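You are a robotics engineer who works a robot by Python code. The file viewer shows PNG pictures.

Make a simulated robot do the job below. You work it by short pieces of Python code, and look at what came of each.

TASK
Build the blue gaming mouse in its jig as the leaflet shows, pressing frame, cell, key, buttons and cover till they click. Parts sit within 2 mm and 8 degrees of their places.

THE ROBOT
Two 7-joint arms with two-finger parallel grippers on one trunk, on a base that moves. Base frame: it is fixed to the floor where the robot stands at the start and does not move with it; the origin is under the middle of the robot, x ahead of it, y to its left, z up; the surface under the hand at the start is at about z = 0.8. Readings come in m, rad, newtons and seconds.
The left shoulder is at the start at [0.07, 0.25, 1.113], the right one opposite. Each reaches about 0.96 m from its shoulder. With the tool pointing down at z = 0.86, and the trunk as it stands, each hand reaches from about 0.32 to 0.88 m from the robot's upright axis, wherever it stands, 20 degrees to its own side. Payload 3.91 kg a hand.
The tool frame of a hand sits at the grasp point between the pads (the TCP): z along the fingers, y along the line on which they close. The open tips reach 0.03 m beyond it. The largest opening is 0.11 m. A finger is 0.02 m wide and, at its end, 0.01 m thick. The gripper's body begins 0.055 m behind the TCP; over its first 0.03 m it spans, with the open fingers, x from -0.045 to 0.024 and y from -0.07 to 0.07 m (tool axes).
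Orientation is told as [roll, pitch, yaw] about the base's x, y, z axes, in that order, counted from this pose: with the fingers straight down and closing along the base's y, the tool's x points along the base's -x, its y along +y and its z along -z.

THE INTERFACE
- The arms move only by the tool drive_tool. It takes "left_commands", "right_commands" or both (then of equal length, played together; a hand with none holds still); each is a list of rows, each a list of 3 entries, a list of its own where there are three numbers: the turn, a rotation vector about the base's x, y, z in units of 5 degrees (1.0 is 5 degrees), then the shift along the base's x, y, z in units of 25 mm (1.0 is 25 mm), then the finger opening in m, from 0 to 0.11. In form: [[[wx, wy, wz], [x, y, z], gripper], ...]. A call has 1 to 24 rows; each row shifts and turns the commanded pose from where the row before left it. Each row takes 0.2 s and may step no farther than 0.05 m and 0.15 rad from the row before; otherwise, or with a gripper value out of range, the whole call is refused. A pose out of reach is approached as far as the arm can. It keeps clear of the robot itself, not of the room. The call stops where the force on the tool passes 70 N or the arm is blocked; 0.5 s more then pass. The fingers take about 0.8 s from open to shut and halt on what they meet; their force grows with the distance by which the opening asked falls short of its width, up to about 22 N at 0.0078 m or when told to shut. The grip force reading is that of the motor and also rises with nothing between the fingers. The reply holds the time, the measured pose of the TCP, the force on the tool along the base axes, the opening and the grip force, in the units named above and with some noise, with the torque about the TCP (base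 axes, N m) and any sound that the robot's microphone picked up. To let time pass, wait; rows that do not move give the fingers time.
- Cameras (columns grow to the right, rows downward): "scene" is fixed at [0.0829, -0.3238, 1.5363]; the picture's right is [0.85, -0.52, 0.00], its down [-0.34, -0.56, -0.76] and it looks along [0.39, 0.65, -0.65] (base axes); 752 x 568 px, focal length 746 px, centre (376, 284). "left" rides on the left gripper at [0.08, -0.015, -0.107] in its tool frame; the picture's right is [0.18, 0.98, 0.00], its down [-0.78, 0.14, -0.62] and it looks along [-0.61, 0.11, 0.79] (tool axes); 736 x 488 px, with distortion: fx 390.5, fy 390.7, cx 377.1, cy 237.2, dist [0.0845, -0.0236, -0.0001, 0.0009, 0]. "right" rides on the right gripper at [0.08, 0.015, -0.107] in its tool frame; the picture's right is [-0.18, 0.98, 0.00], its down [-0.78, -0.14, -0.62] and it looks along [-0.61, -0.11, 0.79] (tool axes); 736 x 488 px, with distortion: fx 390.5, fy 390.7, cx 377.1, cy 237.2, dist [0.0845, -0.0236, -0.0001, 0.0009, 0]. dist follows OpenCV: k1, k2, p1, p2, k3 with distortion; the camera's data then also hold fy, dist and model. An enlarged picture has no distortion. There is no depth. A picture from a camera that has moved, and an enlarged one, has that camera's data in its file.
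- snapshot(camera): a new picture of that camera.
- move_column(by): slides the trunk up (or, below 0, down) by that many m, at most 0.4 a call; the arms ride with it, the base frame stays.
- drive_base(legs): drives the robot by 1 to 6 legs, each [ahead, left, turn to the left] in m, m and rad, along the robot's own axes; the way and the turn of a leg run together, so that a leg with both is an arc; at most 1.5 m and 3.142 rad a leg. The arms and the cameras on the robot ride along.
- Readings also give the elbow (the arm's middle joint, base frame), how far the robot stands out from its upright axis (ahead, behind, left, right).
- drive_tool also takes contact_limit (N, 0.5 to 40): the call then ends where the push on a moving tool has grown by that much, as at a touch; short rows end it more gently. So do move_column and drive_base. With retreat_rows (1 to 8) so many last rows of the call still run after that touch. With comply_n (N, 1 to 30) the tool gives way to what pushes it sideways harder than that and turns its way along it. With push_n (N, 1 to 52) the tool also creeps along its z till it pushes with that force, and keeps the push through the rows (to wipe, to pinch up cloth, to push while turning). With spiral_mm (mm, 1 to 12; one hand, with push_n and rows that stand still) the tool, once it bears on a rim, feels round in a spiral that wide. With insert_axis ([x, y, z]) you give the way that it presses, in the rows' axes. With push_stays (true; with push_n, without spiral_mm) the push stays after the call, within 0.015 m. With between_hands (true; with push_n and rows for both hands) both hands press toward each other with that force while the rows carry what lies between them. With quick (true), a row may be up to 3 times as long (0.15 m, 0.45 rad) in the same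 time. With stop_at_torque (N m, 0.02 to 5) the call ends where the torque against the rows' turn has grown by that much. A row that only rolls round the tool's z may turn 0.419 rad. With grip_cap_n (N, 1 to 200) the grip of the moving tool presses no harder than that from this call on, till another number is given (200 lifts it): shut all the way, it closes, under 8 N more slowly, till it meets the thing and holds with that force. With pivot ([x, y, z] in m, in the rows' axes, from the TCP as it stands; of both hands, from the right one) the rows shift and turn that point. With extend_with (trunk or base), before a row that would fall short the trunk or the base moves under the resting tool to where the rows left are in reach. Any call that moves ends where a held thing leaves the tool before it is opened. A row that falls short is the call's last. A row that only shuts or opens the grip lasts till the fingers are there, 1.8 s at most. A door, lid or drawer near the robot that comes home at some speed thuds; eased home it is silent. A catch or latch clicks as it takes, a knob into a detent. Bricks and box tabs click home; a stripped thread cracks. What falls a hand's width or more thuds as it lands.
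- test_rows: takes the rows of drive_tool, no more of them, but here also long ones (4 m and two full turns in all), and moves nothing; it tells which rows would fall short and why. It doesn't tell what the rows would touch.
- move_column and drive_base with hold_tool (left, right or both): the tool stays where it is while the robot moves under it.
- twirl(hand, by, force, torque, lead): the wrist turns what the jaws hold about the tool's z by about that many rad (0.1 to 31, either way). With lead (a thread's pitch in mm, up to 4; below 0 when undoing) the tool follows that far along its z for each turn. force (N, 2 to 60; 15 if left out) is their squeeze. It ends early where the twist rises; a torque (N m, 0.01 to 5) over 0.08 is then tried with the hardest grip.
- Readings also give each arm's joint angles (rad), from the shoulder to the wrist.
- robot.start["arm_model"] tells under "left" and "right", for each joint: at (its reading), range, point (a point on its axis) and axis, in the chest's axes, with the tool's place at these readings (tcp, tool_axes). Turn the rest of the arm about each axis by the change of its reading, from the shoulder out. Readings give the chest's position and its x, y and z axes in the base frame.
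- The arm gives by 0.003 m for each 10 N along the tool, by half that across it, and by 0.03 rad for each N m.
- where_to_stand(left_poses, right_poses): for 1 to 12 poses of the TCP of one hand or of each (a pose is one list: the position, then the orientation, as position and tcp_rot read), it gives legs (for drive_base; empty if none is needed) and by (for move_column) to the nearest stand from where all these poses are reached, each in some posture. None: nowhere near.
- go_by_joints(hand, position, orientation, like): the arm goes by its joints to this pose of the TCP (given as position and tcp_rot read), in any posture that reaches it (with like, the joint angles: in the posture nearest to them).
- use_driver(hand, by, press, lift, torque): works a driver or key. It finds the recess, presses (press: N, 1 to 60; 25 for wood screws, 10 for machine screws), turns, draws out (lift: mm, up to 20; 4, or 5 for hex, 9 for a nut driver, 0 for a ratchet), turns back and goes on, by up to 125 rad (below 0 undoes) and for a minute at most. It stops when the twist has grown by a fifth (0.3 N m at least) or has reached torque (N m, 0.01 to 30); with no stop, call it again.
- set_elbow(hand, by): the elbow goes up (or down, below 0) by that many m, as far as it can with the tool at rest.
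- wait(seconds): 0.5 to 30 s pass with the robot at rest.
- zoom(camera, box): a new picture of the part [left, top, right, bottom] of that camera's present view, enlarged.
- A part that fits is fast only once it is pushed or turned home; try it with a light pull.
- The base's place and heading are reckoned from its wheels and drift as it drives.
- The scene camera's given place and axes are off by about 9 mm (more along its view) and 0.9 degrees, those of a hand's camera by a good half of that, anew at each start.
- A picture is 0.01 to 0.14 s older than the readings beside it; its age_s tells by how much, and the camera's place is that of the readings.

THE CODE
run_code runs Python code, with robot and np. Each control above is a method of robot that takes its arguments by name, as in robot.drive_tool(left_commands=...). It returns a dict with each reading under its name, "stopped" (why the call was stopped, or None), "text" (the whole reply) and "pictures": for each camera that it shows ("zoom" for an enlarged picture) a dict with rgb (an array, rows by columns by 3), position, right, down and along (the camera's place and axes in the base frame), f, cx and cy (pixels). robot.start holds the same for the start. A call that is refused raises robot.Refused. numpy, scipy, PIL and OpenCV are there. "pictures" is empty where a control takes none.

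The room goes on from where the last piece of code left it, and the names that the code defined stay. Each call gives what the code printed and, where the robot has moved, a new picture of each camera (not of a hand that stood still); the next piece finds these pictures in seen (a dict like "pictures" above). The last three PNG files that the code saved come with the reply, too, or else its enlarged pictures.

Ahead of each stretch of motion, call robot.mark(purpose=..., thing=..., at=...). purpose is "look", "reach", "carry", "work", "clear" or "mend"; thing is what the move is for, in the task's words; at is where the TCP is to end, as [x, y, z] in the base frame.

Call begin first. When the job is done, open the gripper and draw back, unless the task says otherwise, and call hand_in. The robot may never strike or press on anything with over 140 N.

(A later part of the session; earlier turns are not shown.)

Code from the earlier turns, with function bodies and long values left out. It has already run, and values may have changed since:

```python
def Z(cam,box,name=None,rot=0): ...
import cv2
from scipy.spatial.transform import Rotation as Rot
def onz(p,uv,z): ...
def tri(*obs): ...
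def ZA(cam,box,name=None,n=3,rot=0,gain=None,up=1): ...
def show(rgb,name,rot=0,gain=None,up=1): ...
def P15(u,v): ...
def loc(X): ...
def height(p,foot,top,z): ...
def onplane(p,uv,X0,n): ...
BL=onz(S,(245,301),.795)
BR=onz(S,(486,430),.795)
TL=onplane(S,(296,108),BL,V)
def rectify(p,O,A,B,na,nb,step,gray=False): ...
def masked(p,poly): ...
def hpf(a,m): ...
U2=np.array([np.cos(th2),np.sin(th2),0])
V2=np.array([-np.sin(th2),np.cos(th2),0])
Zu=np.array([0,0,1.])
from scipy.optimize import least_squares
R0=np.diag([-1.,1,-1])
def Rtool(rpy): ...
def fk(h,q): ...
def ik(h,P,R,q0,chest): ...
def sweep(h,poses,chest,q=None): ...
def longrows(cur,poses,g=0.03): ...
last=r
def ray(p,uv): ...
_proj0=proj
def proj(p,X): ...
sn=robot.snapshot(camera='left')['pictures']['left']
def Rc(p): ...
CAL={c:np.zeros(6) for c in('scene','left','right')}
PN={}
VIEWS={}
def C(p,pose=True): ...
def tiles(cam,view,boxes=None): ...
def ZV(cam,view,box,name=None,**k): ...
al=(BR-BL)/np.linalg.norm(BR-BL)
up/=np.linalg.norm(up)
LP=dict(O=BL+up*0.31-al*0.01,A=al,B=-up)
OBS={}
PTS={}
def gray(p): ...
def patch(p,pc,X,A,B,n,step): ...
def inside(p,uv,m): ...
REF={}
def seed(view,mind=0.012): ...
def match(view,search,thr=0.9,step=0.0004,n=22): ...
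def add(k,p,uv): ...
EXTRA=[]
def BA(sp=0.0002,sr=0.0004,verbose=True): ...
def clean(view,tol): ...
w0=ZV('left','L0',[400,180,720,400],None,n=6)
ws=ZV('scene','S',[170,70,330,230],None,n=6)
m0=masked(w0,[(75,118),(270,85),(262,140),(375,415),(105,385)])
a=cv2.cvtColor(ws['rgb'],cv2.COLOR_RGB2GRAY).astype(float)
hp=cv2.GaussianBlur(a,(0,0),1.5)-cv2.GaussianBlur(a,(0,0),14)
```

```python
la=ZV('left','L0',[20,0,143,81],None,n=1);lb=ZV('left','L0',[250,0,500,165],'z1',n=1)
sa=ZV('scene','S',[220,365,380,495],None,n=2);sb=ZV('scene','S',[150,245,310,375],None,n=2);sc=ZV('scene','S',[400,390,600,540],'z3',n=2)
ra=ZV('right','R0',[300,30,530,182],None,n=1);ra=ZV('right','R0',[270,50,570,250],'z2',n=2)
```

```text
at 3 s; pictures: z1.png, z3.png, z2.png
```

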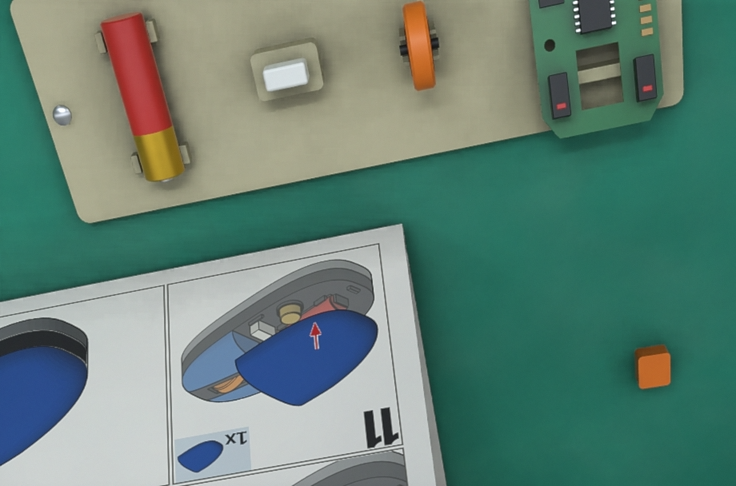

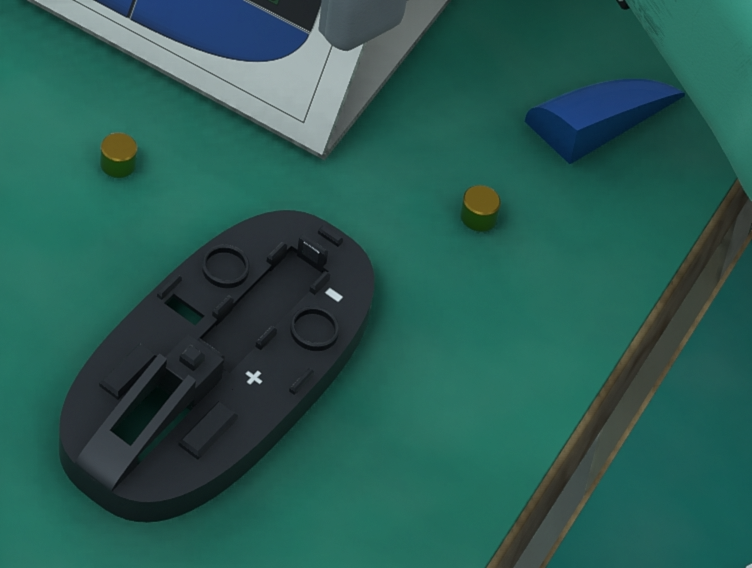

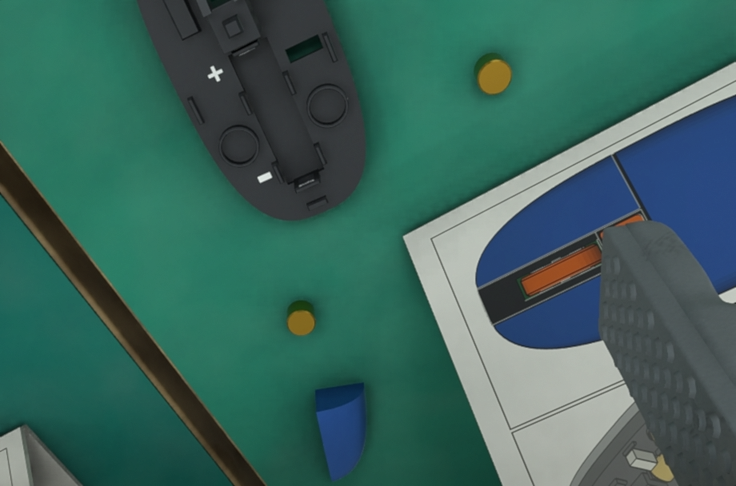

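```python
def blob(p,uv,r,tol=35):
    a=p['rgb'].astype(float);u,v=int(round(uv[0])),int(round(uv[1]));c=a[v-1:v+2,u-1:u+2].mean((0,1))
    m=(np.linalg.norm(a-c,axis=2)<tol);yy,xx=np.mgrid[:a.shape[0],:a.shape[1]];m&=(xx-u)**2+(yy-v)**2<r*r
    n,lab=cv2.connectedComponents(m.astype(np.uint8));m=lab==lab[v,u]
    return np.array([xx[m].mean(),yy[m].mean()]) if lab[v,u] else np.array(uv,float)
add('plus',sc,blob(sc,(254,378),14,110));add('plus',ra,blob(ra,(215,73),14,130))
add('minus',sc,blob(sc,(334,295),14,110));add('minus',ra,blob(ra,(264,177),14,130))
add('w1',sc,(119,147));add('w1',ra,(494,77));add('w2',sc,(482,200));add('w2',ra,(301,322))
add('b2top',sc,(576,130));add('b2top',ra,(316,411.5));add('b2bot',sc,(571,163));add('b2bot',ra,(315.5,390))
add('lfBR',sc,(304,122.5));add('lfBR',ra,(430.5,239.5))
add('b1top',sa,(669,242));add('b1top',la,(301,282))
add('boltFR',sa,(540,187));add('boltFR',la,(615,216))
add('key',sb,(407,47));add('key',lb,(654,372))
add('redL',sb,blob(sb,(191,164),9,55));add('redL',lb,blob(lb,(647,88),9,70))
add('redR',sb,blob(sb,(248,194),9,55));add('redR',lb,blob(lb,(561,106),9,70))
add('holeR',sb,(219,242.5));add('holeR',lb,(549.5,45))
add('lfBL',sb,(466,237));add('lfBL',lb,(379,244))
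def planar(c,P):
    Y=np.array([P[k] for k in P if k in REF]);Y=Y-Y.mean(0);N=np.linalg.svd(Y,full_matrices=False)[2][2];N=N*np.sign(N[2]);e=Y@N/0.0003
    return e/(1+e*e/4)**.25
EXTRA[:]=[planar]
BA(verbose=False)
for s_ in(15,8):
    for v in('L0','R0'): match(v,s_,0.88);clean(v,0.6)
    BA(verbose=s_==8)
ms=masked(ws,[(240,2),(540,2),(510,130),(420,480),(190,370),(170,300),(260,290)])
for D in np.arange(0.69,0.90,0.01):
    O=D*U2+0.65*V2+1.1*Zu
    r=lambda p:rectify(C(p),O,-V2,-Zu,350,500,0.001,True)
    ma=(r(m0)>250).astype(np.float32);mb=(r(ms)>250).astype(np.float32)
    a=hpf(r(w0),ma)*cv2.erode(ma,np.ones((9,9)));b=hpf(r(ws),mb)*cv2.erode(mb,np.ones((9,9)))
    a=np.clip(a,-.5,.5);b=np.clip(b,-.5,.5);mm=ma*mb
    cc=cv2.matchTemplate(np.pad(a,8),b,cv2.TM_CCORR)/np.sqrt((a*a*mm).sum()*(b*b*mm).sum()+1e-6);k=np.unravel_index(cc.argmax(),cc.shape)
    print(round(D,3),int(mm.sum()),round(cc.max(),2),k[0]-8,k[1]-8)
```

```text
L0 46 [-0.0018  0.0109]
 kept 45
R0 8 [-0.0342  0.047 ]
 kept 7
L0 47 [-0.0023 -0.0003]
 kept 46
R0 8 [-0.0091  0.0234]
 kept 7
n 131 med err mm 0.022464964923677368 plane rms 0.03297875901037507 N [-0.8076 -0.3158  0.4981]
scene [16.4  3.2 20.5 -2.4 -4.2 -9.9] +- [4.4 4.2 4.4 4.  4.2 6.3]
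left [-0.4  6.2  0.8 -2.3 -3.1 10.4] +- [4.6 4.3 4.2 3.5 2.9 2.9]
right [-0.   5.5 -5.4  1.7  1.9 -8.2] +- [4.7 4.6 4.2 2.9 2.8 2.9]
L0 [-0.    0.02  0.   -0.01 -0.01  0.03]
R0 [-0.    0.02 -0.02  0.    0.   -0.02]
plus [0.4308 0.0542 0.8135] 0.01
minus [0.4706 0.0648 0.8136] 0.02
w1 [0.449  0.1505 0.8119] 0.04
w2 [0.5356 0.0691 0.8114] 0.09
b2top [0.5752 0.0695 0.8203] 0.06
b2bot [0.5766 0.0698 0.802 ] 0.04
lfBR [0.5059 0.1242 0.814 ] 0.19
b1top [0.3845 0.1994 0.8202] 0.05
boltFR [0.3682 0.246  0.8089] 0.02
key [0.3907 0.611  0.8125] 0.13
redL [0.2941 0.5727 0.8269] 0.04
redR [0.3042 0.5468 0.8268] 0.03
holeR [0.2893 0.54   0.8159] 0.02
lfBL [0.362  0.497  0.8151] 0.24
0.69 5558 0.19 -7 -3
0.7 4417 0.26 -6 5
0.71 3575 0.23 0 8
0.72 2813 0.31 -4 0
0.73 2127 0.47 -4 8
0.74 1518 0.28 8 7
0.75 1026 0.2 -5 0
0.76 640 0.46 -4 7
0.77 344 0.3 -8 8
0.78 140 0.0 7 -7
0.79 22 0.0 -6 -7
0.8 0 0.0 -8 -4
0.81 0 0.0 -5 2
0.82 0 0.0 -3 2
0.83 0 0.0 -6 -2
0.84 0 0.0 -2 8
0.85 0 0.0 6 -4
0.86 0 0.0 6 2
0.87 0 0.0 7 7
0.88 0 0.0 2 3
0.89 0 0.0 -8 3
0.9 0 0.0 -4 2
at 3 s; pictures: none, as the robot has not moved
```

```python
LOG={'left':[],'right':[]}
def note_pose(h,rd,p): LOG[h].append((np.array(rd[h+'_position']),Rtool(rd[h+'_tcp_rot']),np.array(p['position']),Rc(p)))
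for h in LOG:
    note_pose(h,robot.start,robot.start['pictures'][h]);note_pose(h,last,robot.snapshot(camera=h)['pictures'][h])
def _m(s):
    r=np.array([.178*s,.984,0]);r/=np.linalg.norm(r);rad=np.array([r[1],-r[0],0]);a=-.6159*rad+np.array([0,0,.7878]);a/=np.linalg.norm(a)
    return np.array([0.0802,-0.0145*s,-0.1074]),np.c_[r,np.cross(a,r),a]
MOUNT={'left':_m(1),'right':_m(-1)}
def tcp_of(p):
    t,M=MOUNT[p['cam']];R=Rc(p)@M.T;return np.array(p['position'])-R@t,R
def pose(h):
    p=robot.snapshot(camera=h)['pictures'][h];p['cam']=h;return tcp_of(p)
YAW={'left':0.,'right':0.};G={'left':0.11,'right':0.11}
def rpy(h,R=None):
    if R is None: R=pose(h)[1]
    e=Rot.from_matrix(R@R0).as_euler('xyz',degrees=True);e[2]+=360*round((YAW[h]-e[2])/360);return e
def plan(h,way,e=None,g=None,step=0.035,rstep=0.135,blend=0.035,turn=(0,1),gspan=(0,1),n=None,start=None):
    P,R=start or pose(h);e0=rpy(h,R)
    e1=e0 if e is None else (np.array([0,0,e],float) if np.isscalar(e) else np.array(e,float))
    W=[P]+[np.array(w,float) for w in way];pts=[W[0]]
    for i in range(1,len(W)-1):
        a,b=W[i-1]-W[i],W[i+1]-W[i];la_,lb_=np.linalg.norm(a),np.linalg.norm(b)
        A=W[i]+a/la_*min(blend,la_*.5);B=W[i]+b/lb_*min(blend,lb_*.5)
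        pts+=[(1-t)**2*A+2*t*(1-t)*W[i]+t*t*B for t in np.linspace(0,1,12)]
    pts=np.array(pts+[W[-1]]);s=np.r_[0,np.cumsum(np.linalg.norm(np.diff(pts,axis=0),axis=1))]+np.arange(len(pts))*1e-10;Ln=s[-1]
    f=np.linspace(0,1,601);X=np.array([np.interp(f*Ln,s,pts[:,i]) for i in range(3)]).T
    fr=np.clip((f-turn[0])/(turn[1]-turn[0]),0,1);E=e0+(e1-e0)*fr[:,None]
    dend=np.minimum(f,1-f)[1:]*Ln;vs=np.minimum(step,0.006+np.sqrt(dend*0.025))
    cost=np.r_[0,np.cumsum(np.maximum(Ln/600/vs,np.radians(np.linalg.norm(np.diff(E,axis=0),axis=1))/rstep))]
    n=n or max(1,int(np.ceil(cost[-1])));ff=np.interp(np.linspace(0,cost[-1],n+1),cost,f)
    Xs=np.array([np.interp(ff,f,X[:,i]) for i in range(3)]).T;Es=np.array([np.interp(ff,f,E[:,i]) for i in range(3)]).T
    g1=G[h] if g is None else g;rows=[]
    for i in range(n):
        w=(Rot.from_euler('xyz',Es[i+1],degrees=True)*Rot.from_euler('xyz',Es[i],degrees=True).inv()).as_rotvec(degrees=True)/5
        gg=G[h]+(g1-G[h])*np.clip((ff[i+1]-gspan[0])/(gspan[1]-gspan[0]),0,1)
        rows.append([[float(v) for v in w],[float(v) for v in (Xs[i+1]-Xs[i])/.025],float(gg)])
    return rows
def run(h,rows,quiet=False,**k):
    global last
    nc=int(np.ceil(len(rows)/24));m=int(np.ceil(len(rows)/nc))
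    for i in range(0,len(rows),m):
        ch=rows[i:i+m];r=robot.drive_tool(**{h+'_commands':ch},**k);last=r;G[h]=ch[-1][2];YAW[h]+=5*sum(x[0][2] for x in ch)
        p=r['pictures'].get(h) or robot.snapshot(camera=h)['pictures'][h];p['cam']=h;note_pose(h,r,p)
        if r['stopped']: break
    P,R=tcp_of(p);e=rpy(h,R);YAW[h]=e[2]
    if not quiet:
        ex={k:v for k,v in r.items() if k not in robot.start and k not in('text','pictures')}
        print(h,P,np.round(e,2),'F',r[h+'_force'],'T',r[h+'_torque'],'w',r[h+'_gripper_width'],'gf',r[h+'_grasp_force'],'stop',r['stopped'],ex or '')
    return r
def go(h,way,e=None,g=None,hold=0,call={},**k):
    rows=plan(h,way,e,g,**k);rows+=[[[0,0,0],[0,0,0],rows[-1][2]]]*hold
    if len(rows)<=24:
        t=robot.test_rows(**{h+'_commands':rows})['text']
        if 'every row' not in t: raise RuntimeError(t)
    return run(h,rows,**call)
def grip(h,g,n=2,**k): return run(h,[[[0,0,0],[0,0,0],g]]*n,**k)
fin0=[ZV('left','L0',[170,130,270,196],None,n=1),ZV('left','L0',[490,185,590,251],None,n=1)]
robot.mark(purpose='reach',thing='lens',at=[0.495,0.598,0.837])
r=go('left',[[0.345,0.565,1.04]],e=-12,g=0.06)
print(r['text'])
tiles('left','L1');w1=ZV('left','L1',[250,130,570,342],None,n=6)
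show(w1['rgb'],'z1')
```

```text
left [0.3439 0.5652 1.0397] [  0.08   0.26 -11.86] F [-0.5, 0.3, -0.5] T [0.02, -0.01, -0.06] w 0.0597 gf 0.0 stop None {"left joints allow a turn about the tool's z of": [2.967, -3.316]}
clock: 4.4
left_position: [0.3458, 0.5647, 1.0387]
left_tcp_rot: [0.004, 0.003, -0.209]
left_force: [-0.5, 0.3, -0.5]
left_torque: [0.02, -0.01, -0.06]
left_gripper_width: 0.0597
left_grasp_force: 0.0
left_joint angles: [-0.054, 1.97, 0.023, 1.782, 1.95, -1.456, -0.003]
left_elbow: [-0.0237, 0.6211, 1.2668]
right_position: [0.4163, 0.0719, 1.0454]
right_tcp_rot: [-0.001, 0.001, 0.001]
right_force: [0.1, 0.1, 0.2]
right_torque: [0.02, -0.02, 0.03]
right_gripper_width: 0.1098
right_grasp_force: 0.0
right_joint angles: [1.658, 0.134, -1.353, 1.555, -1.487, 1.801, -1.702]
right_elbow: [0.3471, -0.2828, 1.1506]
left joints allow a turn about the tool's z of: [2.967, -3.316]
trunk travel left (down, up): [-0.548, 0.392]
robot x, y, heading: [-0.1219, -0.0011, 0.0]
stands out: [0.583, 0.29, 0.697, 0.35]
chest position: [-0.1179, 0.0014, 1.1124]
chest axes: [[1.0, 0.0009, -0.0034], [-0.0009, 1.0, -0.0021], [0.0034, 0.0021, 1.0]]
at 4 s; pictures: scene, left, z1.png
```

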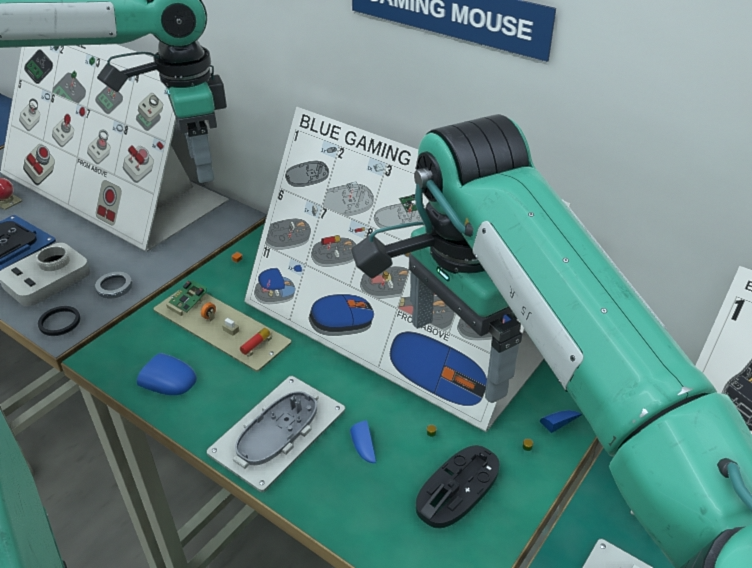

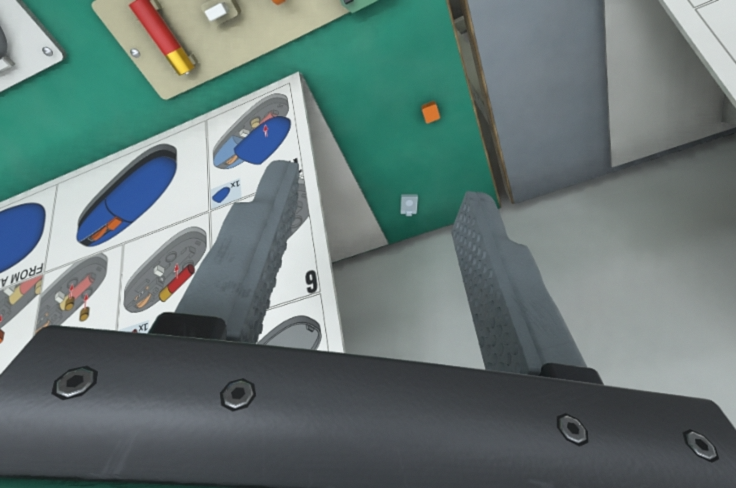

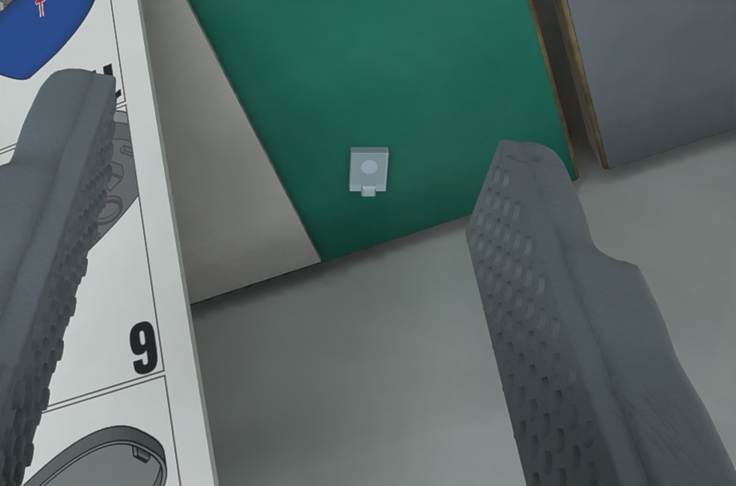

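```python
match('L1',30);clean('L1',0.8);BA(verbose=False);match('L1',8);BA()
m1=masked(w1,[(200,330),(465,245),(520,485),(225,485)])
def sweepwall(w0,m0,w1,m1,Ds):
  for D in Ds:
    O=D*U2+0.65*V2+1.1*Zu
    r=lambda p:rectify(C(p),O,-V2,-Zu,400,500,0.001,True)
    ma=(r(m0)>250).astype(np.float32);mb=(r(m1)>250).astype(np.float32)
    a=hpf(r(w0),ma)*cv2.erode(ma,np.ones((15,15)));b=hpf(r(w1),mb)*cv2.erode(mb,np.ones((15,15)))
    a=np.clip(a,-.5,.5);b=np.clip(b,-.5,.5);mm=(a!=0)*(b!=0)
    cc=cv2.matchTemplate(np.pad(a,2),b,cv2.TM_CCORR)/np.sqrt((a*a*mm).sum()*(b*b*mm).sum()+1e-6);k=np.unravel_index(cc.argmax(),cc.shape)
    print(round(D,3),int(mm.sum()),round(cc.max(),2),k[0]-2,k[1]-2)
sweepwall(w0,m0,w1,m1,np.arange(0.70,0.86,0.008))
print('edge',onz(C(w1),(321,262),0.802)@np.c_[U2,V2],onz(C(w1),(465,216),0.802)@np.c_[U2,V2],'lens',onz(C(w1),(368,190),0.811)@np.c_[U2,V2])
l1=ZV('left','L1',[379,185,439,225],'z1')
ZA('scene',[368,158,392,176],'z2');
```

```text
L1 24 [0.2353 1.2175]
 kept 24
L1 24 [-0.0317 -0.021 ]
n 160 med err mm 0.024941828551051523 plane rms 0.06988643059607014 N [ 0.8053  0.3139 -0.5029]
scene [ 10.6   2.3  20.3  -2.7  -6.2 -15.7] +- [3.1 3.  3.8 3.5 3.7 3.4]
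left [ 4.   2.5 -2.   0.1 -5.3  9.9] +- [3.1 3.1 3.6 2.2 2.4 2.8]
right [ 2.1  3.5 -8.5 -0.6  0.3 -8.9] +- [3.7 4.3 3.7 2.3 2.5 2.5]
L0 [ 0.1   0.2  -0.39 -0.06 -0.07  0.1 ]
L1 [-0.09 -0.19  0.38  0.06  0.05 -0.07]
R0 [ 0.01  0.01 -0.03 -0.    0.   -0.02]
plus [0.4284 0.051  0.8108] 0.0
minus [0.4685 0.0618 0.8107] 0.01
w1 [0.4467 0.148  0.8087] 0.04
w2 [0.534  0.0661 0.8081] 0.09
b2top [0.5739 0.0666 0.817 ] 0.06
b2bot [0.5752 0.0669 0.7985] 0.04
lfBR [0.504  0.1216 0.8107] 0.2
b1top [0.3817 0.1972 0.8171] 0.08
boltFR [0.3652 0.2441 0.8056] 0.05
key [0.3876 0.6115 0.8073] 0.14
redL [0.2905 0.573  0.8223] 0.02
redR [0.3007 0.5469 0.8222] 0.02
holeR [0.2856 0.5401 0.8114] 0.03
lfBL [0.3588 0.4968 0.8106] 0.24
0.7 3797 0.34 -2 2
0.708 3940 0.42 -2 2
0.716 4055 0.44 0 2
0.724 4188 0.44 1 0
0.732 4294 0.44 2 -2
0.74 4396 0.39 2 -2
0.748 4497 0.27 2 -2
0.756 4578 0.15 2 -2
0.764 4688 0.04 2 -2
0.772 4751 -0.02 2 -2
0.78 4815 -0.08 2 -2
0.788 4897 -0.12 -2 -2
0.796 4948 -0.13 2 2
0.804 5029 -0.06 -2 2
0.812 5059 -0.02 -2 2
0.82 5094 0.02 -2 2
0.828 5140 0.06 -2 2
0.836 5163 0.08 -2 2
0.844 5185 0.09 -2 2
0.852 5173 0.11 -1 2
0.86 5180 0.12 0 0
edge [0.7085 0.333 ] [0.7099 0.4035] lens [0.6729 0.3695]
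at 4 s; pictures: z1.png, z2.png
```

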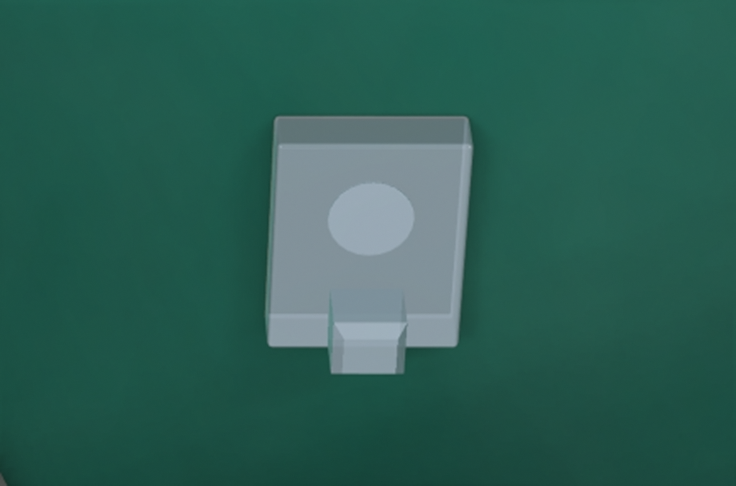

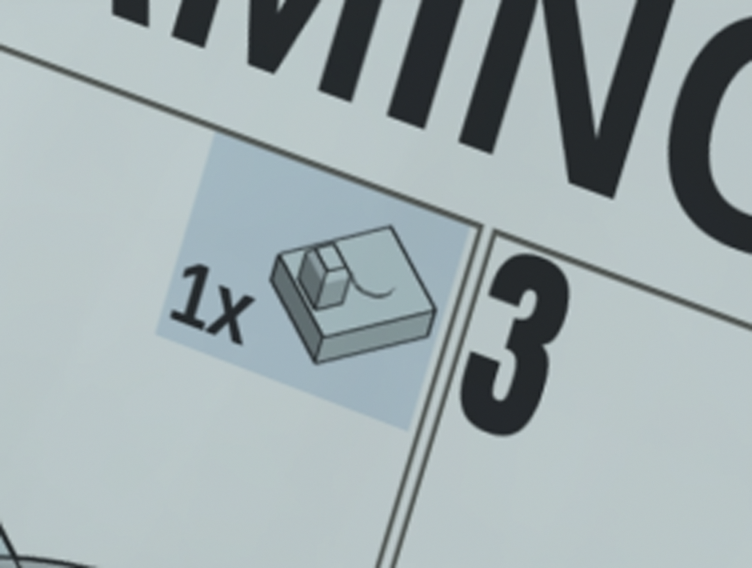

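```python
fin1=[ZV('left','L1',[240,145,340,245],None,n=3),ZV('left','L1',[425,180,525,280],None,n=3)]
def mosaic(ims,name,cols=2,gain=None,up=1):
    ims=[i['rgb'] if isinstance(i,dict) else i for i in ims];H=max(i.shape[0] for i in ims);W=max(i.shape[1] for i in ims)
    rows=int(np.ceil(len(ims)/cols));M=np.zeros((H*rows,W*cols,3),np.uint8)
    for k,i in enumerate(ims): M[k//cols*H:k//cols*H+i.shape[0],k%cols*W:k%cols*W+i.shape[1]]=i
    show(M,name,gain=gain,up=up)
mosaic(fin0,'z1',cols=1,gain=0.7);mosaic(fin1,'z2',cols=1,gain=0.7)
scr=[ZV('left','L1',[u-30,v-20,u+30,v+20],None,n=2) for u,v in[(75,383),(238,394),(573,428),(701,445)]]
mosaic(scr,'z3',gain=0.7,up=0.7)
```

```text
at 4 s; pictures: z1.png, z2.png, z3.png
```

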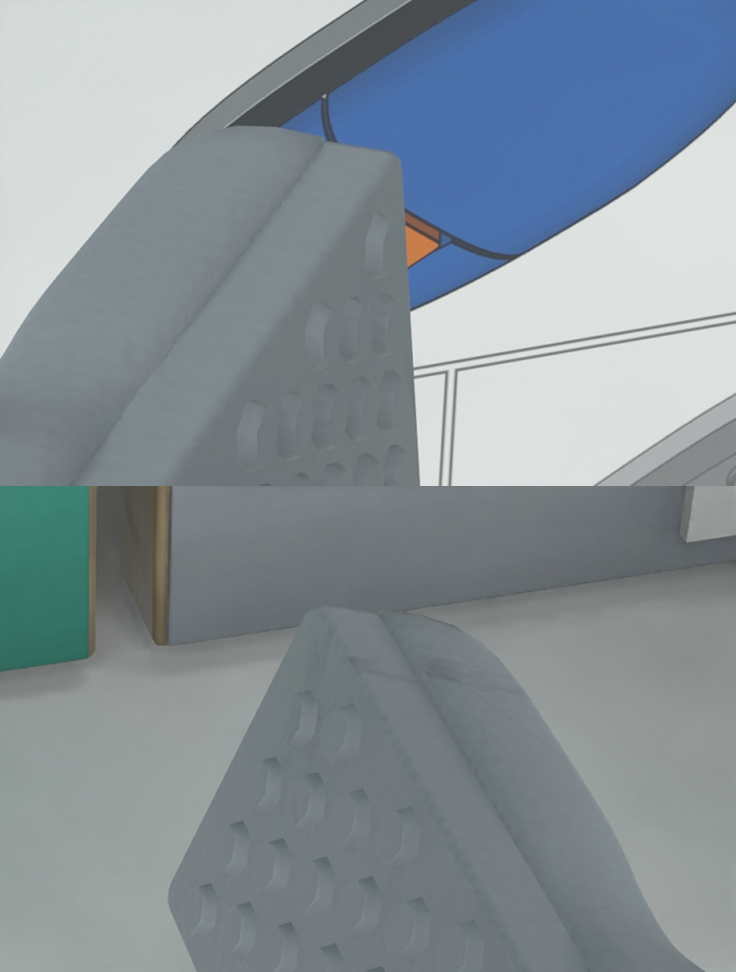

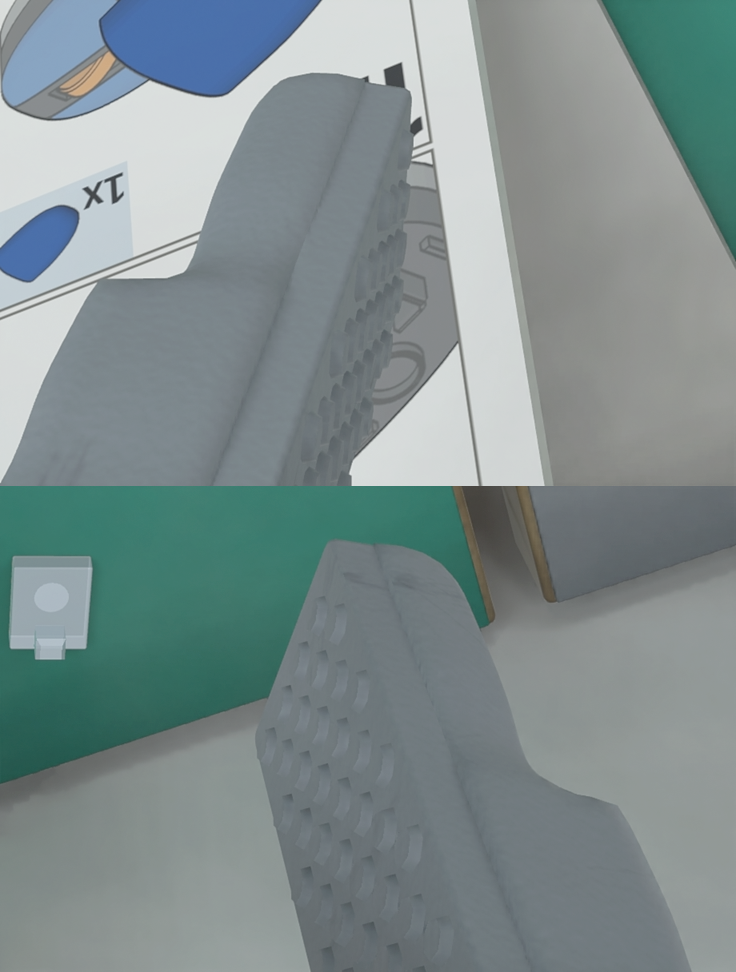

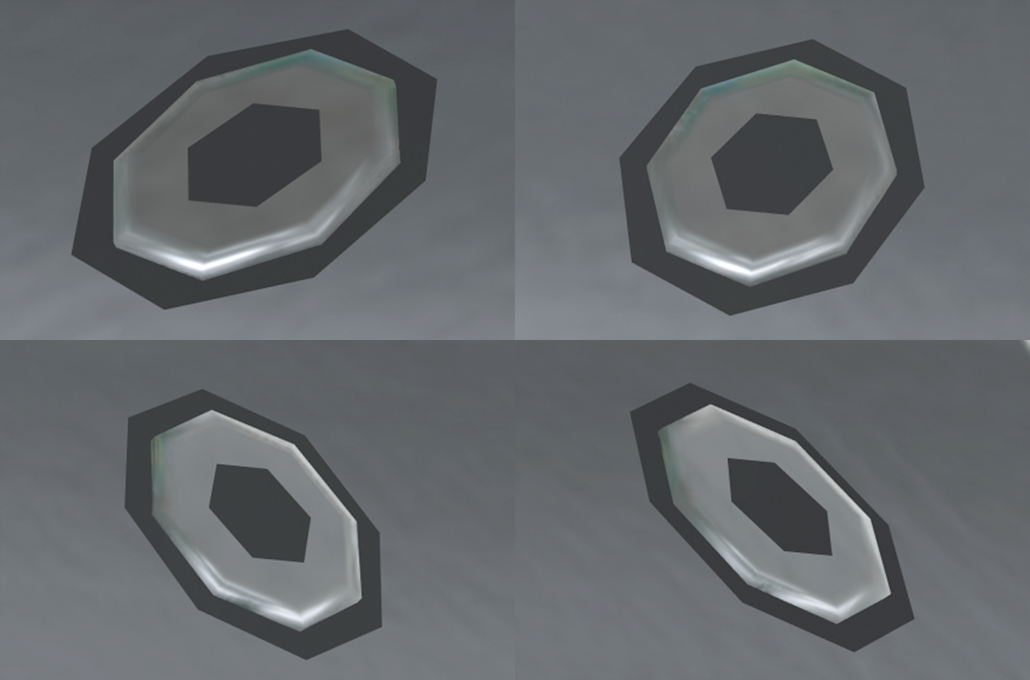

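```python
def toolray(p,uv,x=None):
    t,M=MOUNT[p['cam']];x=CAL[p['cam']] if x is None else x
    dd=M@Rot.from_rotvec(x[:3]).apply([(uv[0]+.5-p['cx'])/p['f'],(uv[1]+.5-p['cy'])/p['f'],1]);return t+M@x[3:],dd/np.linalg.norm(dd)
def ontool(p,uv,ax,val,x=None):
    o,dd=toolray(p,uv,x);return o+dd*(val-o[ax])/dd[ax]
SC={'left':[(p,blob(p,uv,120,14)) for p,uv in zip(scr,[(364,221),(367,233),(371,246),(378,238)])]}
FG={'left':dict(w=[0.1099,0.0597],near=[[(fin0[0],(401,155)),(fin0[1],(311,117))],[(fin1[0],(411,88)),(fin1[1],(328,53))]],
  junc=[[(fin0[0],(325,142)),(fin0[1],(380,127))],[(fin1[0],(367,81)),(fin1[1],(374,59))]],far=[(fin0[1],(165,411)),(fin1[1],(255,252))])}
def fingercon(h):
  def g(c,P,show=False):
    x=c[h];F=FG[h];w=np.array(F['w'])
    s=np.array([ontool(p,uv,0,0.0245,x) for p,uv in SC[h]])
    e=[(s[0,1]+s[3,1])/1e-4,(s[1,1]+s[2,1])/1e-4,(s[0,2]-s[3,2])/1e-4,(s[1,2]-s[2,2])/1e-4]
    N=np.array([[ontool(p,uv,2,0.03,x) for p,uv in pr] for pr in F['near']]);J=np.array([[ontool(p,uv,2,0.03,x) for p,uv in pr] for pr in F['junc']]);Fa=np.array([ontool(p,uv,2,0.03,x) for p,uv in F['far']])
    for A in(N,J):
        e+=list((A[:,0,1]+A[:,1,1])/3e-4)+list((A[:,0,0]-A[:,1,0])/2e-4);dl=A[:,1,1]-A[:,0,1]-w;e+=list((dl-dl.mean())/1.5e-4)
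    e+=[(N[...,0].mean()+Fa[:,0].mean())/5e-4,((N[:,1,1]-N[:,0,1]-w).mean()-0.001)/1e-3]
    if show: print(s*1000,N.reshape(-1,3)*1000,J.reshape(-1,3)*1000,Fa*1000,sep='\n')
    return np.array(e)
  return g
fl=fingercon('left');fl({'left':np.zeros(6)},None,True)
sol=least_squares(lambda x:np.r_[fl({'left':x},None),x/np.array([.007]*3+[.004]*3)],np.zeros(6),x_scale=1e-3);print(sol.x*1000,sol.cost);fl({'left':sol.x},None,True)
EXTRA[:]=[planar,fl];BA();fl(CAL,None,True);
```

```text
[[ 24.5    -45.9138 -75.9865]
 [ 24.5    -24.7618 -76.0473]
 [ 24.5     26.5407 -76.1998]
 [ 24.5     47.563  -76.2582]]
[[  4.7978 -59.003   30.    ]
 [  4.4731  63.7045  30.    ]
 [  4.8961 -31.5229  30.    ]
 [  4.457   36.1196  30.    ]]
[[  4.8462 -62.8033  30.    ]
 [  4.5369  67.7922  30.    ]
 [  4.8927 -34.9958  30.    ]
 [  4.5828  40.1038  30.    ]]
[[-16.9147  63.7423  30.    ]
 [-16.7967  36.2307  30.    ]]
[-4.4944 -2.0302 -3.3023 -0.7355 -7.1294 10.6838] 8.670010002411088
[[ 24.5    -45.7578 -64.2593]
 [ 24.5    -25.0952 -64.2458]
 [ 24.5     25.1087 -64.2176]
 [ 24.5     45.7171 -64.202 ]]
[[  9.8059 -55.8099  30.    ]
 [  9.8323  55.6967  30.    ]
 [  9.9679 -30.7903  30.    ]
 [  9.7452  30.6782  30.    ]]
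[[  9.8401 -59.272   30.    ]
 [  9.9011  59.4015  30.    ]
 [  9.9557 -33.9506  30.    ]
 [  9.8703  34.2931  30.    ]]
[[-9.6554 55.8133 30.    ]
 [-9.6309 30.8412 30.    ]]
n 160 med err mm 0.02675413162251796 plane rms 0.05414908685854031 N [ 0.8061  0.3106 -0.5037]
scene [  7.5   4.9  19.9  -4.2  -7.8 -16.6] +- [2.2 1.6 1.8 1.6 2.1 2.2]
left [ 3.7 -1.4 -2.8 -0.7 -6.1 10.9] +- [2.3 1.1 0.7 0.1 0.4 0.4]
right [ 1.2  0.4 -9.1 -1.8  0.2 -9.3] +- [3.  3.7 1.9 1.6 1.1 0.9]
L0 [ 0.34  0.38 -0.36  0.1  -0.16 -0.03]
L1 [-0.28 -0.2   0.36 -0.06  0.17  0.08]
R0 [ 0.    0.   -0.03 -0.    0.   -0.02]
plus [0.4279 0.0487 0.8114] 0.01
minus [0.468  0.0594 0.8113] 0.01
w1 [0.4463 0.1456 0.8089] 0.04
w2 [0.5335 0.0636 0.8086] 0.1
b2top [0.5734 0.0641 0.8175] 0.05
b2bot [0.5748 0.0643 0.799 ] 0.04
lfBR [0.5036 0.1192 0.811 ] 0.2
b1top [0.3814 0.1949 0.8171] 0.09
boltFR [0.365  0.2418 0.8054] 0.05
key [0.388  0.6091 0.8058] 0.17
redL [0.2909 0.5708 0.8209] 0.02
redR [0.301  0.5447 0.8209] 0.02
holeR [0.286  0.5379 0.8102] 0.03
lfBL [0.359  0.4945 0.8095] 0.23
[[ 24.5    -45.2089 -64.7247]
 [ 24.5    -24.8022 -64.6979]
 [ 24.5     24.7795 -64.6377]
 [ 24.5     45.1323 -64.609 ]]
[[  9.9211 -55.6951  30.    ]
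 [  9.9859  55.7466  30.    ]
 [ 10.0909 -30.6789  30.    ]
 [  9.8906  30.7537  30.    ]]
[[  9.954  -59.1575  30.    ]
 [ 10.0556  59.4474  30.    ]
 [ 10.0777 -33.8385  30.    ]
 [ 10.0163  34.3657  30.    ]]
[[-9.3738 55.7726 30.    ]
 [-9.3606 30.8582 30.    ]]
at 4 s; pictures: none, as the robot has not moved
```

```python
Nl=np.cross(LP['A'],LP['B']);Nl*=np.sign(Nl[2])
print('leaflet heading',np.degrees(np.arctan2(-Nl[1],-Nl[0])))
thL=np.arctan2(-Nl[1],-Nl[0]);U=np.array([np.cos(thL),np.sin(thL),0]);V=np.array([-U[1],U[0],0])
cBL=onplane(C(lb),(401,224),LP['O'],Nl);cBR=onplane(C(ra),(403,237),LP['O'],Nl);cTL=onplane(C(VIEWS['S'][0]),(212,27),LP['O'],Nl)
UVZ=np.c_[U,V,Zu];print(cBL@UVZ,cBR@UVZ,cTL@UVZ)
WALL=onz(C(w1),(321,262),0.798)@U+0.005;print(WALL)
def boxpts(lo,hi,s=0.008):
    g=np.meshgrid(*[np.linspace(a,b,int((b-a)/s)+2) for a,b in zip(lo,hi)]);return np.c_[g[0].ravel(),g[1].ravel(),g[2].ravel()]
def handpts(h,w):
    s=1 if h=='left' else -1
    cyl=np.array([[r*np.cos(a),r*np.sin(a),z] for z,r in[(z,.04) for z in np.arange(-.15,-.1,.01)]+[(z,.055) for z in np.arange(-.24,-.15,.01)] for a in np.arange(0,6.28,.25)])
    return np.vstack([boxpts((-.024,-.06,-.108),(.024,.06,-.055)),boxpts((-.046,-.03,-.108),(-.024,.03,-.06)),boxpts((.055,-.015*s-.022,-.14),(.11,-.015*s+.022,-.085)),cyl,boxpts((-.012,w/2,-.06),(.012,w/2+.016,.01)),boxpts((-.012,-w/2-.016,-.06),(.012,-w/2,.01)),boxpts((-.01,-w/2-.01,0),(.01,-w/2,.03)),boxpts((-.01,w/2,0),(.01,w/2+.01,.03))])
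def clearance(h,rows,start=None):
    P,R=start or pose(h);out=[];upl=np.cross(Nl,-V);upl*=np.sign(upl[2]);H=(cTL-cBL)@upl;W=(cBL-cBR)@V
    for w,t,g in rows:
        hp_=handpts(h,g)
        for k in range(3):
            P=P+np.array(t)*.025/3;R=Rot.from_rotvec(np.array(w)*5/3,degrees=True).as_matrix()@R
            X=P+hp_@R.T;Y=(X-cBL)@np.c_[-V,upl,-Nl]
            dd=np.linalg.norm(np.maximum(0,np.maximum(-Y,Y-[W,H,0.005])),axis=1).min()
            out.append((dd,WALL-(X@U).max(),X[:,2].min()-0.798))
    return np.round(np.min(out,0)*1000,1)
cl=C(l1);c=np.array([onz(cl,uv,0.798) for uv in[(274,116),(469,116),(455,314),(265,314)]]);print(c,[np.linalg.norm(c[i]-c[i-1]) for i in range(4)])
tail=(c[2]+c[3]-c[0]-c[1]);tail/=np.linalg.norm(tail);yl=np.degrees(np.arctan2(tail[1],tail[0]));print(yl)
def Rt(e): return Rtool(np.radians([0,0,e] if np.isscalar(e) else e))
eL=[0,-28,yl];Rg=Rt(eL);corner=c.mean(0)+tail*0.0065+Zu*0.0055;Pg=corner-Rg@[0.01,0,0.03]
pre=Pg-Rg[:,2]*0.03;print(Pg,pre)
way=[[0.415,0.625,0.93],pre]
print(clearance('left',plan('left',way+[Pg],eL,0.02,turn=(0,.7),gspan=(0,.6))))
```

```text
leaflet heading 21.07365598679422
[0.5085 0.3413 0.8049] [ 0.5091 -0.0794  0.8058] [0.6596 0.3418 1.064 ]
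0.709433195854198
[[0.471  0.585  0.798 ]
 [0.4714 0.6011 0.798 ]
 [0.491  0.6006 0.798 ]
 [0.4906 0.5844 0.798 ]] [np.float64(0.01962084517583081), np.float64(0.01610506745755748), np.float64(0.0196202873803581), np.float64(0.01617053231011825)]
-1.5390381688547998
[0.4823 0.5927 0.8347] [0.4682 0.5931 0.8612]
[ 0.  17.5  5.5]
at 4 s; pictures: none, as the robot has not moved
```

```python
for al_ in(16,20,24,28,34,40):
    for dy in(0,-6):
        Rg=Rt([0,-al_,yl+dy]);Pg=corner-Rg@[0.01,0,0.03]
        print(al_,dy,clearance('left',[[[0,0,0],[0,0,0],0.02]],(Pg,Rg)),clearance('left',[[[0,0,0],[0,0,0.8],0.02]],(Pg,Rg)))
eL=[0,-25,yl];Rg=Rt(eL);Pg=corner-Rg@[0.01,0,0.03]
pre=Pg+V*0.03+Zu*0.03-U*0.015
way=[pre+V*0.015-U*0.05+Zu*0.05,pre]
print(way,clearance('left',plan('left',way,eL,0.02,turn=(0,.8),gspan=(0,.6))),clearance('left',plan('left',[Pg+Zu*0.012,Pg],eL,0.02,start=(pre,Rg))))
```

```text
16 0 [0.  3.1 5.5] [ 0.   3.1 12.2]
16 -6 [2.9 1.6 5.5] [ 2.3  1.6 12.2]
20 0 [3.4 9.8 5.5] [ 0.3  9.8 12.2]
20 -6 [9.1 7.9 5.5] [ 3.5  7.9 12.2]
24 0 [ 5.3 16.5  5.5] [ 0.2 16.5 12.2]
24 -6 [ 9.6 14.3  5.5] [ 2.9 14.3 12.2]
28 0 [ 5.1 17.5  5.5] [ 0.  17.5 12.2]
28 -6 [ 9.2 16.4  5.5] [ 2.8 16.4 12.2]
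34 0 [ 4.7 18.5  5.5] [ 0.  18.5 12.2]
34 -6 [ 8.3 17.3  5.5] [ 5.1 17.3 12.2]
40 0 [ 5.1 19.6  5.5] [ 3.1 19.6 12.2]
40 -6 [11.9 18.4  5.5] [ 9.  18.4 12.2]
[array([0.4071, 0.6113, 0.9149]), array([0.4591, 0.6153, 0.8649])] [19.8 32.  35.5] [ 61.1 114.7 181.6]
at 4 s; pictures: none, as the robot has not moved
```

```python
def draw(p,lines,col=(255,0,0),im=None,up=1,gain=None):
    if im is None:
        im=p['rgb'].copy()
        if gain: im=(255*(im/255.)**gain).astype(np.uint8)
        if up!=1: im=cv2.resize(im,None,fx=up,fy=up,interpolation=cv2.INTER_CUBIC)
    pc=C(p)
    for Ln in lines:
        uv=(proj(pc,np.array(Ln))+.5)*up-.5
        if len(uv)==1: cv2.circle(im,tuple(int(v) for v in uv[0]*16),32,col,-1,cv2.LINE_AA,4)
        else: cv2.polylines(im,[(uv*16).astype(np.int32)],False,col,1,cv2.LINE_AA,4)
    return im
def boxlines(lo,hi,P=np.zeros(3),R=np.eye(3)):
    c=lambda i,j,k:P+R@np.array([(lo,hi)[i][0],(lo,hi)[j][1],(lo,hi)[k][2]])
    return [[c(0,0,k),c(1,0,k),c(1,1,k),c(0,1,k),c(0,0,k)] for k in(0,1)]+[[c(i,j,0),c(i,j,1)] for i in(0,1) for j in(0,1)]
for h,box,nm in(('left',[90,0,290,190],'z1'),('right',[340,200,580,410],'z2')):
    p=ZV('scene','S',box,n=1);P,R=pose(h);w=G[h]
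    show(draw(p,boxlines((-.024,-.06,-.108),(.024,.06,-.055),P,R)+boxlines((-.01,-w/2-.01,0),(.01,-w/2,.03),P,R)+boxlines((-.01,w/2,0),(.01,w/2+.01,.03),P,R)+boxlines((-.046,-.03,-.108),(-.024,.03,-.06),P,R),up=1.5),nm)
```

```text
at 4 s; pictures: z1.png, z2.png
```

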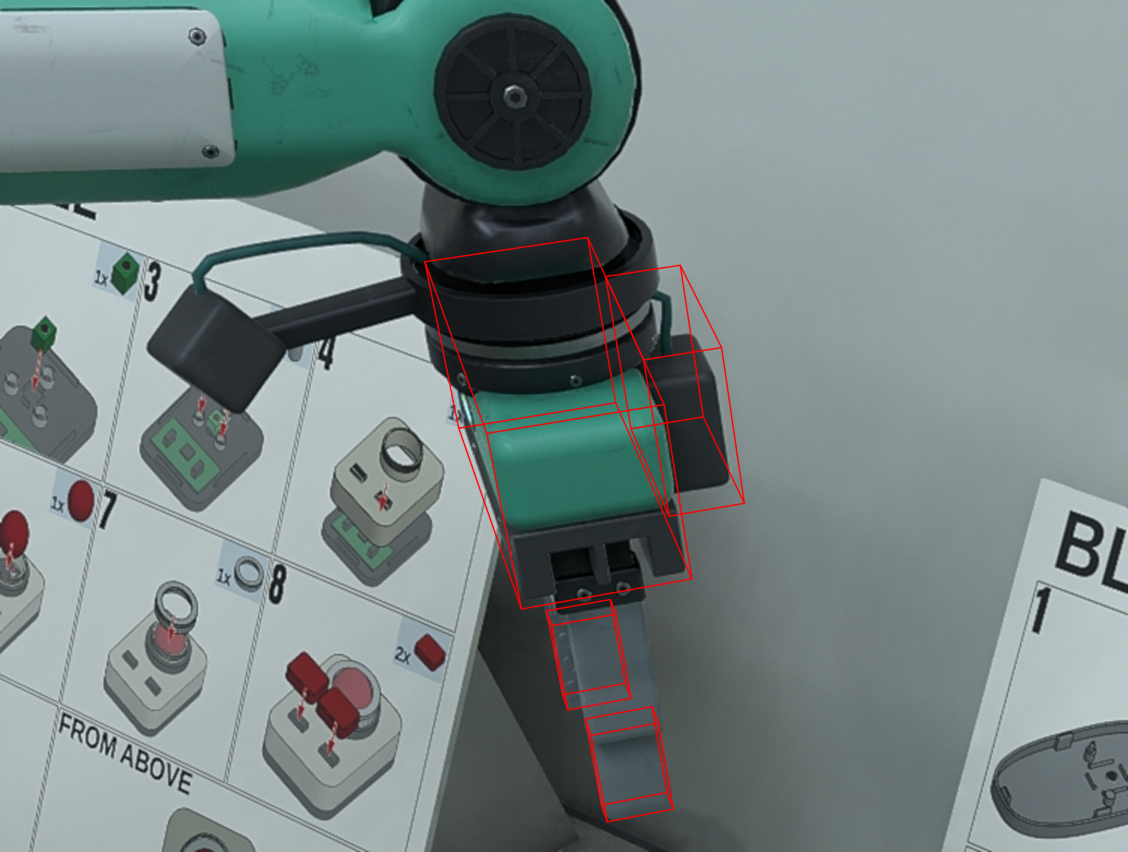

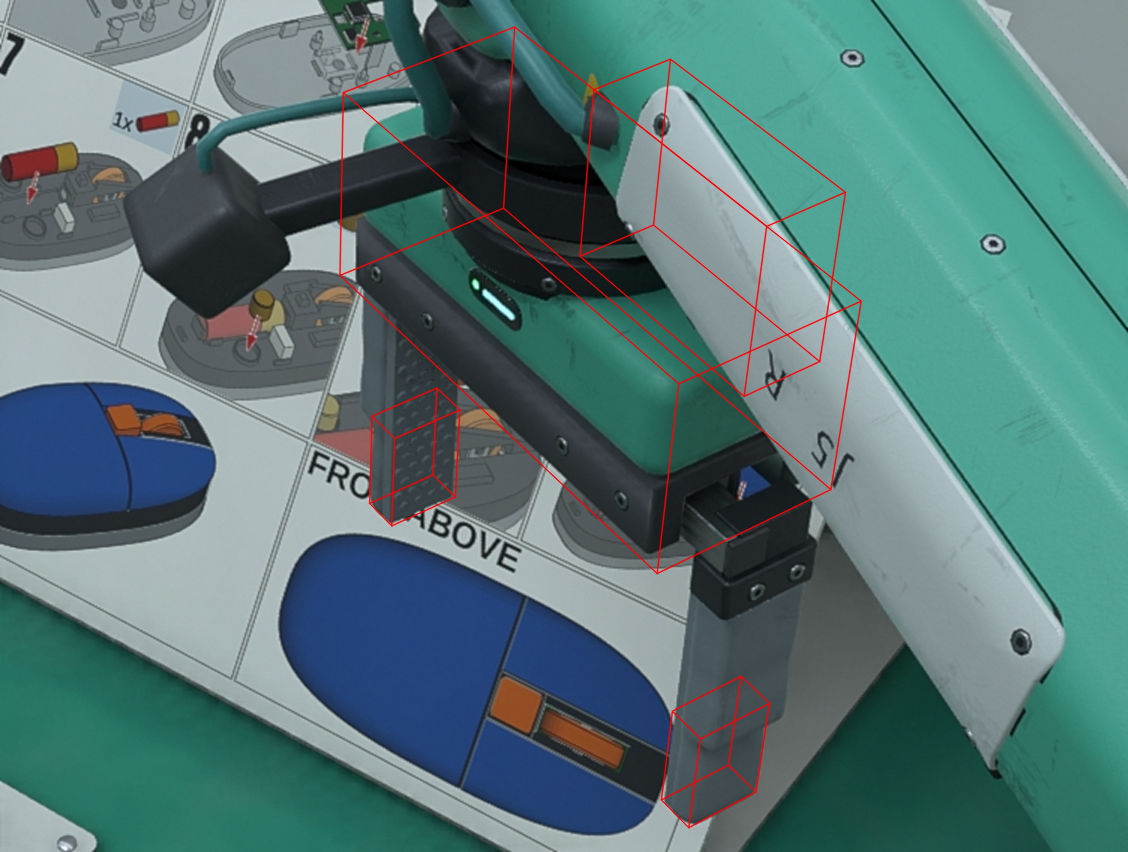

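```python
def handpts(h,w):
    s=1 if h=='left' else -1
    cyl=np.array([[r*np.cos(a),r*np.sin(a),z] for z,r in[(z,.037) for z in np.arange(-.15,-.09,.01)]+[(z,.05) for z in np.arange(-.24,-.15,.01)] for a in np.arange(0,6.28,.25)])
    return np.vstack([boxpts((-.024,-.056,-.1),(.024,.056,-.055)),boxpts((-.046,-.025,-.104),(-.024,.025,-.06)),boxpts((.055,-.015*s-.022,-.135),(.11,-.015*s+.022,-.085)),cyl,boxpts((-.012,w/2,-.06),(.012,w/2+.016,.01)),boxpts((-.012,-w/2-.016,-.06),(.012,-w/2,.01)),boxpts((-.01,-w/2-.01,0),(.01,-w/2,.03)),boxpts((-.01,w/2,0),(.01,w/2+.01,.03))])
eL=[0,-27,yl];Rg=Rt(eL);Pg=corner-Rg@[0.01,0,0.03]
pre=Pg+V*0.02+Zu*0.022-U*0.008
way=[pre+V*0.02-U*0.05+Zu*0.05,pre]
print(clearance('left',plan('left',way,eL,0.02,turn=(0,.8),gspan=(0,.6))),clearance('left',plan('left',[Pg+Zu*0.012,Pg],eL,0.02,start=(pre,Rg)),(pre,Rg)))
r=go('left',way,eL,0.022,turn=(0,.8),gspan=(0,.6))
print(r['left_joint angles'])
```

```text
[17.4 25.3 27.5] [10.8 15.8  5.5]
left [0.4687 0.6075 0.859 ] [ -0.02 -27.22  -1.52] F [-0.6, -0.3, -0.6] T [-0.02, -0.03, -0.02] w 0.0219 gf 0.1 stop None {"left joints allow a turn about the tool's z of": [3.142, -3.491]}
[-0.716, 1.899, 0.239, 1.6, 1.756, -0.599, 0.145]
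at 7 s; pictures: scene, left
```

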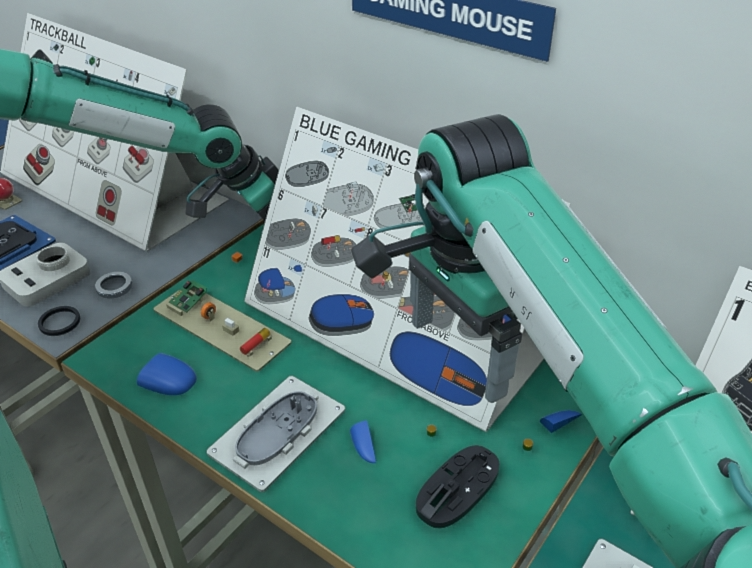

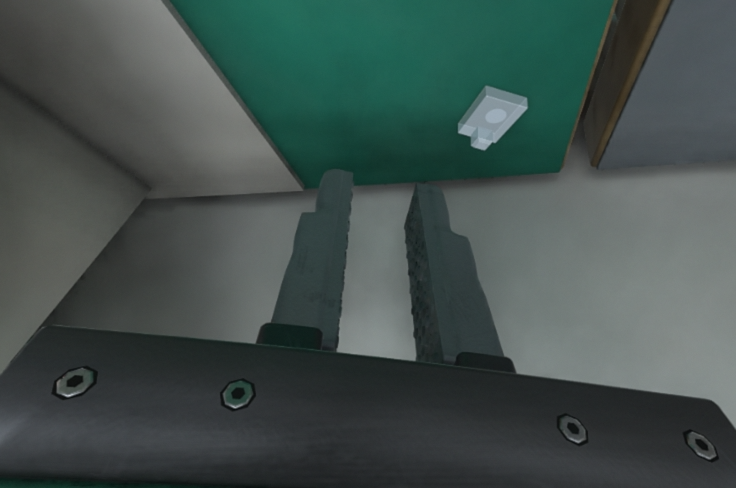

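```python
print(last['text'])
l2=ZV('left','L2',[437,78,547,158],'z1',up=1.5)
o2=ZV('left','L2',[270,60,630,298],'z2',gain=0.7)
print(onz(C(o2),(72,265),0.798)@UVZ,onz(C(w1),(321,262),0.798)@UVZ)
show(draw(o2,[np.vstack([c,c[:1]])]),'z2',gain=.7)
```

```text
clock: 7.1
left_position: [0.4684, 0.6075, 0.8582]
left_tcp_rot: [0.0, -0.475, -0.027]
left_force: [-0.6, -0.3, -0.6]
left_torque: [-0.02, -0.03, -0.02]
left_gripper_width: 0.0219
left_grasp_force: 0.1
left_joint angles: [-0.716, 1.899, 0.239, 1.6, 1.756, -0.599, 0.145]
left_elbow: [0.0501, 0.6274, 1.198]
right_position: [0.4162, 0.0719, 1.0454]
right_tcp_rot: [-0.001, 0.001, 0.001]
right_force: [-0.3, -0.5, 0.4]
right_torque: [0.0, 0.01, 0.01]
right_gripper_width: 0.1098
right_grasp_force: 0.1
right_joint angles: [1.658, 0.134, -1.353, 1.555, -1.487, 1.799, -1.702]
right_elbow: [0.3452, -0.2866, 1.1529]
left joints allow a turn about the tool's z of: [3.142, -3.491]
trunk travel left (down, up): [-0.548, 0.392]
robot x, y, heading: [-0.1219, -0.0011, -0.002]
stands out: [0.614, 0.29, 0.699, 0.35]
chest position: [-0.1167, 0.0018, 1.1141]
chest axes: [[1.0, 0.0008, -0.0036], [-0.0008, 1.0, -0.0021], [0.0036, 0.0021, 1.0]]
[0.7106 0.338  0.798 ] [0.7044 0.3411 0.798 ]
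at 7 s; pictures: z1.png, z2.png
```

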